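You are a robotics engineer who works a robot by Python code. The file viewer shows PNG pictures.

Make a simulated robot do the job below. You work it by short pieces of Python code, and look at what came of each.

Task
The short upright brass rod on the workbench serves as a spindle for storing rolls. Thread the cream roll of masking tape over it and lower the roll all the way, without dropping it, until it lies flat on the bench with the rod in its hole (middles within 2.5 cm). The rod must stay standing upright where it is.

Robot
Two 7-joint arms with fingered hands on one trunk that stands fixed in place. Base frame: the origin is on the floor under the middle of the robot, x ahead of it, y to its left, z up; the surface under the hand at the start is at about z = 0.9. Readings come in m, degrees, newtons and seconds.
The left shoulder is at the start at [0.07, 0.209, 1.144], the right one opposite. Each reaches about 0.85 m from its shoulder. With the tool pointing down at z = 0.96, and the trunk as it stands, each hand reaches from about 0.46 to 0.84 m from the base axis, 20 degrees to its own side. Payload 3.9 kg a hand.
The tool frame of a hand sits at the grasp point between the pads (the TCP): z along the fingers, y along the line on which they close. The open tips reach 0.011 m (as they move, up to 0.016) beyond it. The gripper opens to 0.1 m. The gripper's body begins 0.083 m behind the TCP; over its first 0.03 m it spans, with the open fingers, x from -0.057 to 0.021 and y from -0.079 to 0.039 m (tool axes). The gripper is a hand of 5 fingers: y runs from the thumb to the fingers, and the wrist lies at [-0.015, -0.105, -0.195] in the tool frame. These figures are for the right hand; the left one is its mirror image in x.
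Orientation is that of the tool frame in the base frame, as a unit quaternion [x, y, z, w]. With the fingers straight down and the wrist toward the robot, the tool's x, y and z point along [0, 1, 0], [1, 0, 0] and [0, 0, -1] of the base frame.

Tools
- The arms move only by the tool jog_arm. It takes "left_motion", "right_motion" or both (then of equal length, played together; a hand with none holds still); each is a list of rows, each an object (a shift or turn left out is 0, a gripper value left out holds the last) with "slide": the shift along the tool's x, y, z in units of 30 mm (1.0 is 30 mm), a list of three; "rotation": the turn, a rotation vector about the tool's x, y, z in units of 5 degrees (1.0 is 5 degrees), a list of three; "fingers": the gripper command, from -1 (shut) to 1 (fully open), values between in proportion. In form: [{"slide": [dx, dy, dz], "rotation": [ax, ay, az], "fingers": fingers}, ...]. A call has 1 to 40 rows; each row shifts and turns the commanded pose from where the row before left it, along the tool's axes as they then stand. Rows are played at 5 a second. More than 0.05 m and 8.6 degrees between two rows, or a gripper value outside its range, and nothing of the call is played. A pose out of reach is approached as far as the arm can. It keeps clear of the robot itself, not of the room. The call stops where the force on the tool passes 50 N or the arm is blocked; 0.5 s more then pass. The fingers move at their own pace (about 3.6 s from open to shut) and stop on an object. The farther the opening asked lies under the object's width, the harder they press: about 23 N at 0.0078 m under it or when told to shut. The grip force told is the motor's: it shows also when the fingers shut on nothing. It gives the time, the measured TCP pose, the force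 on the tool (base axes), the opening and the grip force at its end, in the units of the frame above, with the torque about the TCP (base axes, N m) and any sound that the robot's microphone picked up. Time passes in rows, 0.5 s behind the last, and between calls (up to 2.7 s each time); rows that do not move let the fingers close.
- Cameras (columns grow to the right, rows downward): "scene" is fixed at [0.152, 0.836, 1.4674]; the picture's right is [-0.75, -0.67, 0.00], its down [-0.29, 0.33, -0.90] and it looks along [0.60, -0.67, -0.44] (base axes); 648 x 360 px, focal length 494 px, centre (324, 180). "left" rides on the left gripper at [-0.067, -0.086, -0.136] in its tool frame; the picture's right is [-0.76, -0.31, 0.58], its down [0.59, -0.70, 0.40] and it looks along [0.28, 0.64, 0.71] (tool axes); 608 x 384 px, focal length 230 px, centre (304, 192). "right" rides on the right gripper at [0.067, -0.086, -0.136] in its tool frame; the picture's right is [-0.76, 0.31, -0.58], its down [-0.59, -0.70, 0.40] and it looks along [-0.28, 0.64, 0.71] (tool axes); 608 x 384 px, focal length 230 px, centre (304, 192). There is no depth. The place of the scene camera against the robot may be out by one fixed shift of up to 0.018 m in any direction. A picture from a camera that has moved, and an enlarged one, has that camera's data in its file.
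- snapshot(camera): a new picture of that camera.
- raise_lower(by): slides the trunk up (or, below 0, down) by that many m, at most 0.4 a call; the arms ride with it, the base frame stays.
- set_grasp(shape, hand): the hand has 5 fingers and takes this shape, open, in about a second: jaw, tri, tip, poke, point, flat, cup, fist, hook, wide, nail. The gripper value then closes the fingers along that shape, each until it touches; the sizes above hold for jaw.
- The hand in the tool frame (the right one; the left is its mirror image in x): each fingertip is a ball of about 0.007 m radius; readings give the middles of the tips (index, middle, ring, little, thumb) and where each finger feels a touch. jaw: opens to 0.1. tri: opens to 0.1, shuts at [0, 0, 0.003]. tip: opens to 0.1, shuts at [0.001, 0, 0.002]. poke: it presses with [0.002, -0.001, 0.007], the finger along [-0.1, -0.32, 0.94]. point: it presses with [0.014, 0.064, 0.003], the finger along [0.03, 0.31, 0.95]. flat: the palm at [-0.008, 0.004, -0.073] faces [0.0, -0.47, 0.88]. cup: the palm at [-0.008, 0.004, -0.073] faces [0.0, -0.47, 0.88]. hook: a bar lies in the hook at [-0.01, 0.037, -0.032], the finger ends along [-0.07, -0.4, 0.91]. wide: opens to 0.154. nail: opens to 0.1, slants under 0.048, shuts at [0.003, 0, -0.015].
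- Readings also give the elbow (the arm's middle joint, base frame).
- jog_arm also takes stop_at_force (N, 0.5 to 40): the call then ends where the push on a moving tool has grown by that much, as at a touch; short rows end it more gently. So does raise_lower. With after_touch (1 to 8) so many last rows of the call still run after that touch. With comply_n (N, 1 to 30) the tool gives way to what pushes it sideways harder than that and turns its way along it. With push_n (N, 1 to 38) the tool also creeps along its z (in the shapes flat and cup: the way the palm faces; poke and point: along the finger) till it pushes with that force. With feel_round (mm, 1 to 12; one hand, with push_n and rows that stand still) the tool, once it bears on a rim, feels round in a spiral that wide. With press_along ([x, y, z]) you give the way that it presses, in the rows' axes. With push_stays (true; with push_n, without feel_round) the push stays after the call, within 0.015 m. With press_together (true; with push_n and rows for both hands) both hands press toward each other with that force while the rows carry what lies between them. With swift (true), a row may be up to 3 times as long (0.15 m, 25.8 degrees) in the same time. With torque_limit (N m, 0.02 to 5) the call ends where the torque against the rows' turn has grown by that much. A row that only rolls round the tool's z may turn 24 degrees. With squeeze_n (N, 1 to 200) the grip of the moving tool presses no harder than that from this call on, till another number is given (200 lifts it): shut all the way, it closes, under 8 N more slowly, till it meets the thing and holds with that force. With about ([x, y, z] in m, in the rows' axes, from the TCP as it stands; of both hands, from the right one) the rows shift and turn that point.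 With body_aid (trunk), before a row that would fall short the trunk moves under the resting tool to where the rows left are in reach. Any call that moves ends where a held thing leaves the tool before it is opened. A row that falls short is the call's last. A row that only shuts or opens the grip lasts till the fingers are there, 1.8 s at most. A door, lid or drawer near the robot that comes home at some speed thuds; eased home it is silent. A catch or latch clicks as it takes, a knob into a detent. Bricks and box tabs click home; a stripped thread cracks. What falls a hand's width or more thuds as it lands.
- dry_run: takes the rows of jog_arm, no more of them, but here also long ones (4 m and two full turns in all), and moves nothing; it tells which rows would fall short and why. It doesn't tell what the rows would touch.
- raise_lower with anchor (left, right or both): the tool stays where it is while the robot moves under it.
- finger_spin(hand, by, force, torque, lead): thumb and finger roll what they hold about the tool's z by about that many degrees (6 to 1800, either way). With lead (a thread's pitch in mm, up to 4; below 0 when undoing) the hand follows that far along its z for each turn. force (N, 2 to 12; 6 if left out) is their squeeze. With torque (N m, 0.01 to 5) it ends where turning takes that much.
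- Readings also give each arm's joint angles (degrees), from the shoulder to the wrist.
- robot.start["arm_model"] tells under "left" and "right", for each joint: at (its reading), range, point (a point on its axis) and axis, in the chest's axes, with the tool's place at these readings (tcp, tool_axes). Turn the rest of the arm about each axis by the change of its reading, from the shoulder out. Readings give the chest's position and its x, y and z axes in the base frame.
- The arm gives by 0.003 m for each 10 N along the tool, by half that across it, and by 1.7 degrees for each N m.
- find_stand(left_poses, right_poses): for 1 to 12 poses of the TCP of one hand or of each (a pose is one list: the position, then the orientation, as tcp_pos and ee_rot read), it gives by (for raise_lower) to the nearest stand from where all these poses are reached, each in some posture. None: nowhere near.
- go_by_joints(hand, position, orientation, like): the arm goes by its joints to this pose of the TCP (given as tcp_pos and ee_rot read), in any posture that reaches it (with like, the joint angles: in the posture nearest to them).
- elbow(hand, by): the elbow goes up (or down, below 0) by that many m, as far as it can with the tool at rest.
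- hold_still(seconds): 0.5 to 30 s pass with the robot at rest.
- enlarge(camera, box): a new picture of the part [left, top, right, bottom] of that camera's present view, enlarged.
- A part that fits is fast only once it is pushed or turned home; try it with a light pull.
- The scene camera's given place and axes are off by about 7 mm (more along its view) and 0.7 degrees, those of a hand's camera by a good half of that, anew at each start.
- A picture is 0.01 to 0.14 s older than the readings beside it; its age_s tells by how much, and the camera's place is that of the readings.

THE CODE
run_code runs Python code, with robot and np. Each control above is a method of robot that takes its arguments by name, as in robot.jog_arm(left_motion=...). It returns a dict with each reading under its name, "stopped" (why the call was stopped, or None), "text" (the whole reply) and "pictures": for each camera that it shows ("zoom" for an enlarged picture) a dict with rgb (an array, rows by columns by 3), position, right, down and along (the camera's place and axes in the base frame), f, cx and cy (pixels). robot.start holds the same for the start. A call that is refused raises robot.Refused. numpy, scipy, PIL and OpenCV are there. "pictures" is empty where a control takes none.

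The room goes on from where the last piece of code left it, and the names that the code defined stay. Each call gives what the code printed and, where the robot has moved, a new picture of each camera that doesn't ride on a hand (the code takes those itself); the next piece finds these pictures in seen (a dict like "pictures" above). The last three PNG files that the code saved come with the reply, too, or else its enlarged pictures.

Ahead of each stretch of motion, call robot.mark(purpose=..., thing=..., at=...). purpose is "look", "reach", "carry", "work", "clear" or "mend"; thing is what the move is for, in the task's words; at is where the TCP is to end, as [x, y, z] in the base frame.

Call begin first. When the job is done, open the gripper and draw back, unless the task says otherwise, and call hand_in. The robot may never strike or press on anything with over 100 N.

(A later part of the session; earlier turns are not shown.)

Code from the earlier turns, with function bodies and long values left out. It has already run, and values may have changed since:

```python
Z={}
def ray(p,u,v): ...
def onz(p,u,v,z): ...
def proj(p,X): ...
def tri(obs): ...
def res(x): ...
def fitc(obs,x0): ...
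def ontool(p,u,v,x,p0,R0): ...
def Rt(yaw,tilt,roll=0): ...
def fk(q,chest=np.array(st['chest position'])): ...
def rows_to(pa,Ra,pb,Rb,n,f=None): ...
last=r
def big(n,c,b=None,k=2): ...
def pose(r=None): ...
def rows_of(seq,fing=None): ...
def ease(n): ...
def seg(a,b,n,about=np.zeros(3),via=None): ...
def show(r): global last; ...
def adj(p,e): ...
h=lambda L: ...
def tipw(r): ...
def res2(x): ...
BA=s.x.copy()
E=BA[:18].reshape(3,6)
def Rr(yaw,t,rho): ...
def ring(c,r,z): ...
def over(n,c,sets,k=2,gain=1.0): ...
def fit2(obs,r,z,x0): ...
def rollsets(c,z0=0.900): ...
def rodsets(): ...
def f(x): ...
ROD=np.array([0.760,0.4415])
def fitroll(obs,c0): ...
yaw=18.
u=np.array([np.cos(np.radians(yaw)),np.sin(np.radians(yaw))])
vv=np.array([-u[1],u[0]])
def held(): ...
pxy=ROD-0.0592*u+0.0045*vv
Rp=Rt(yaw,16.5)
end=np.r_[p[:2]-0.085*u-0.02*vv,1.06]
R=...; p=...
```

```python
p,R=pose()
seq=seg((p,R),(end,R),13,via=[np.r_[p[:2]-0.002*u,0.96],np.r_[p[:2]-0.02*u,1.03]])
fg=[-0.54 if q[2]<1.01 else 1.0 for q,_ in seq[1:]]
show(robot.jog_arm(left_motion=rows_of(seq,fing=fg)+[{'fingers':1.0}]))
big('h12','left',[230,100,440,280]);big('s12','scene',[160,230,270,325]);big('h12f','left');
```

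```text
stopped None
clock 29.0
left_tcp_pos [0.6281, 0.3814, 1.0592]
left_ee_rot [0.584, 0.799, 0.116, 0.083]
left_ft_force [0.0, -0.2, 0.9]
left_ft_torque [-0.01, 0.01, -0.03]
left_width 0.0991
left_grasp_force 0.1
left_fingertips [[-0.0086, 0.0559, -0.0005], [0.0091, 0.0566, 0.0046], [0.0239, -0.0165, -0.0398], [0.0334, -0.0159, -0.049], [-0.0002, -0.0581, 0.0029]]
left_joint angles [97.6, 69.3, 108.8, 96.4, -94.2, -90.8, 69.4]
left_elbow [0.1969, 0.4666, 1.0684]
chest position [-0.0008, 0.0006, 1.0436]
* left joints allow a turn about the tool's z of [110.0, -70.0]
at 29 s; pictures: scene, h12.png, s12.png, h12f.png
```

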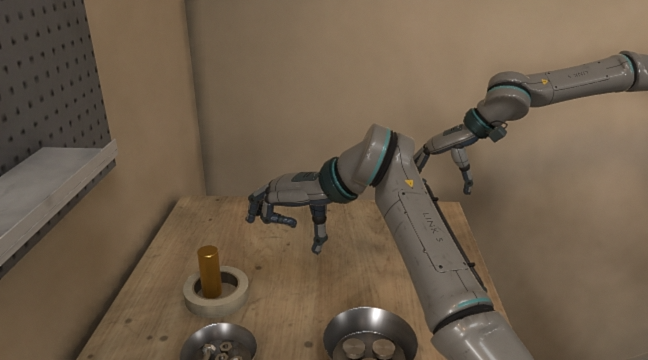

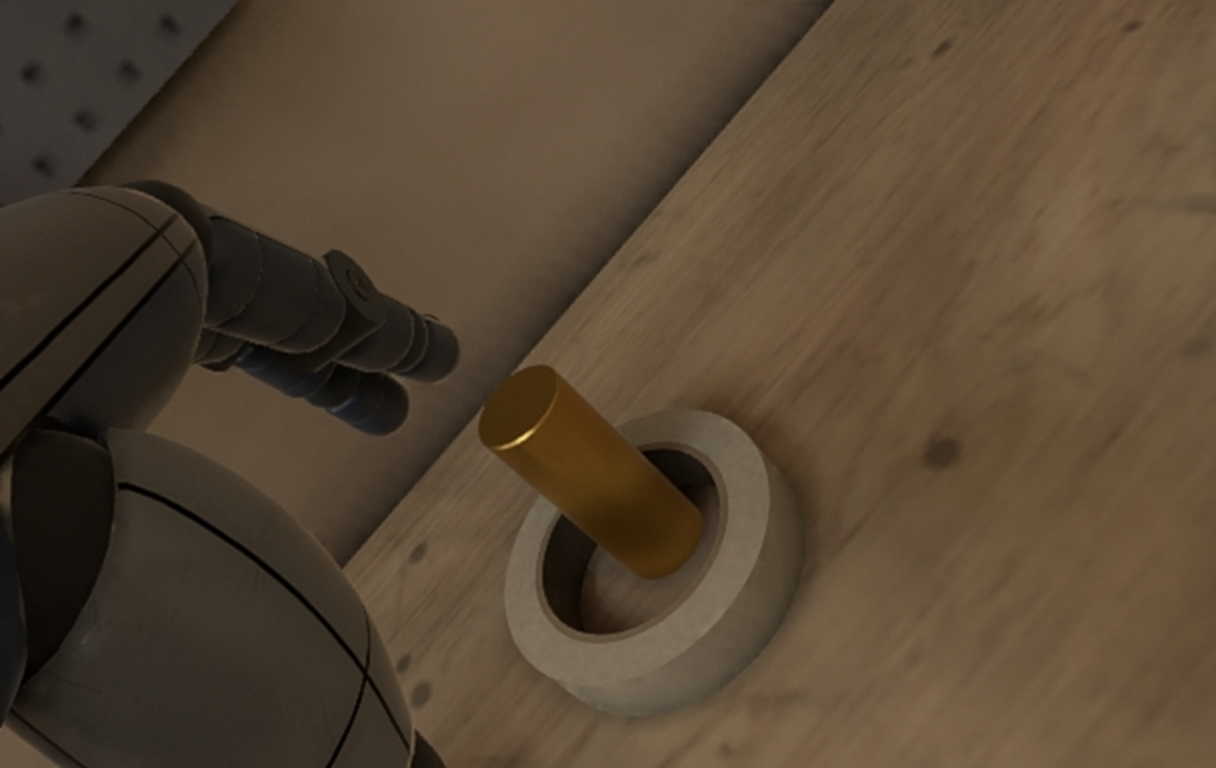

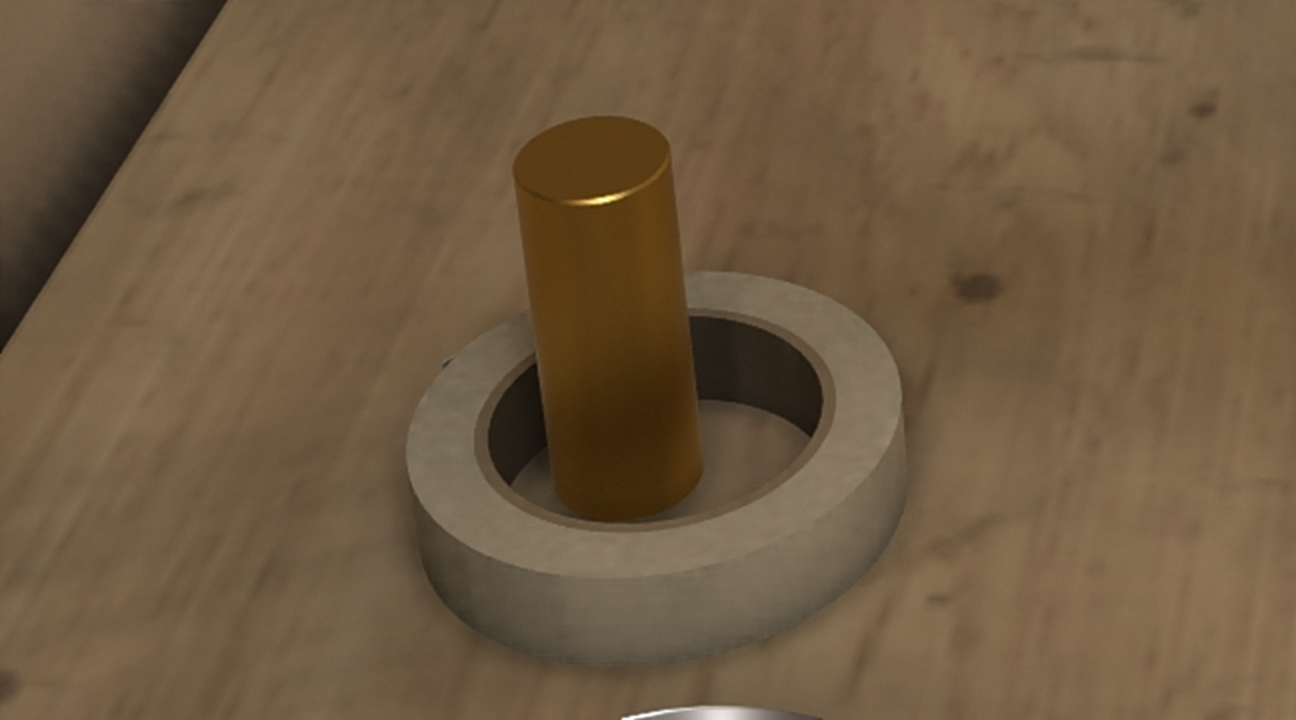

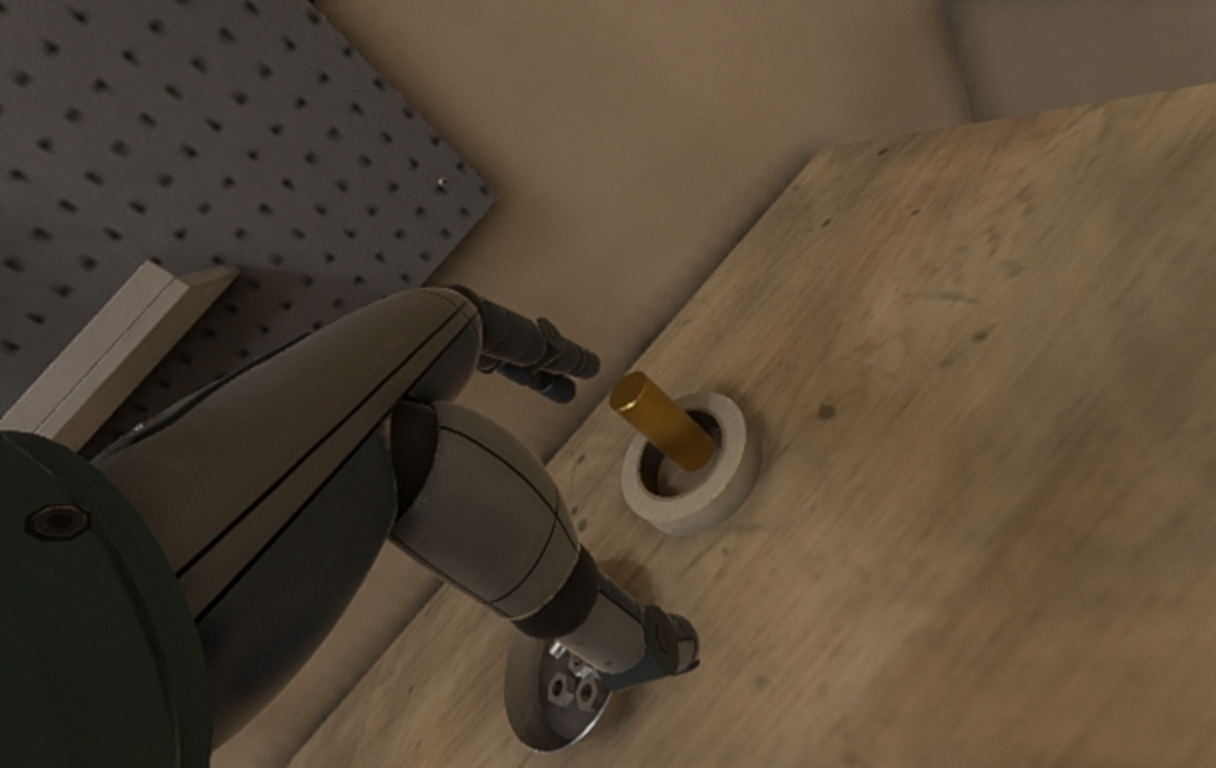

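```python
La=adj(Z['h12'],E[1]);Sa=adj(Z['s12'],E[0])
c,n,e=fitroll([(La,'ot',h([(505,595),(690,409),(770,495),(595,686),(700,637),(750,569),(530,513)])),(Sa,'ot',h([(406,452),(715,271),(903,400),(610,577),(800,524),(480,548),(850,312)]))],[0.745,0.442,0.924])
rr,_=fit2([(Sa,h([(513,170),(605,116),(671,152),(580,205)])),(La,h([(479,432),(540,365),(556,385),(498,450)]))],0.0173,0.9885,ROD)
print('roll',c,n,e,'rod',rr,'apart',np.linalg.norm(c[:2]-rr),'rod moved',np.linalg.norm(rr-BA[24:26]))
```

```text
roll [0.7448 0.4419 0.925 ] [0.0006 0.001  1.    ] 0.001278514359082536 rod [0.7596 0.4427] apart 0.014811450079733147 rod moved 0.0007956239062416846
at 29 s; pictures: none, as the robot has not moved
```

Request:
hand_in()

```text
Handed in.
```

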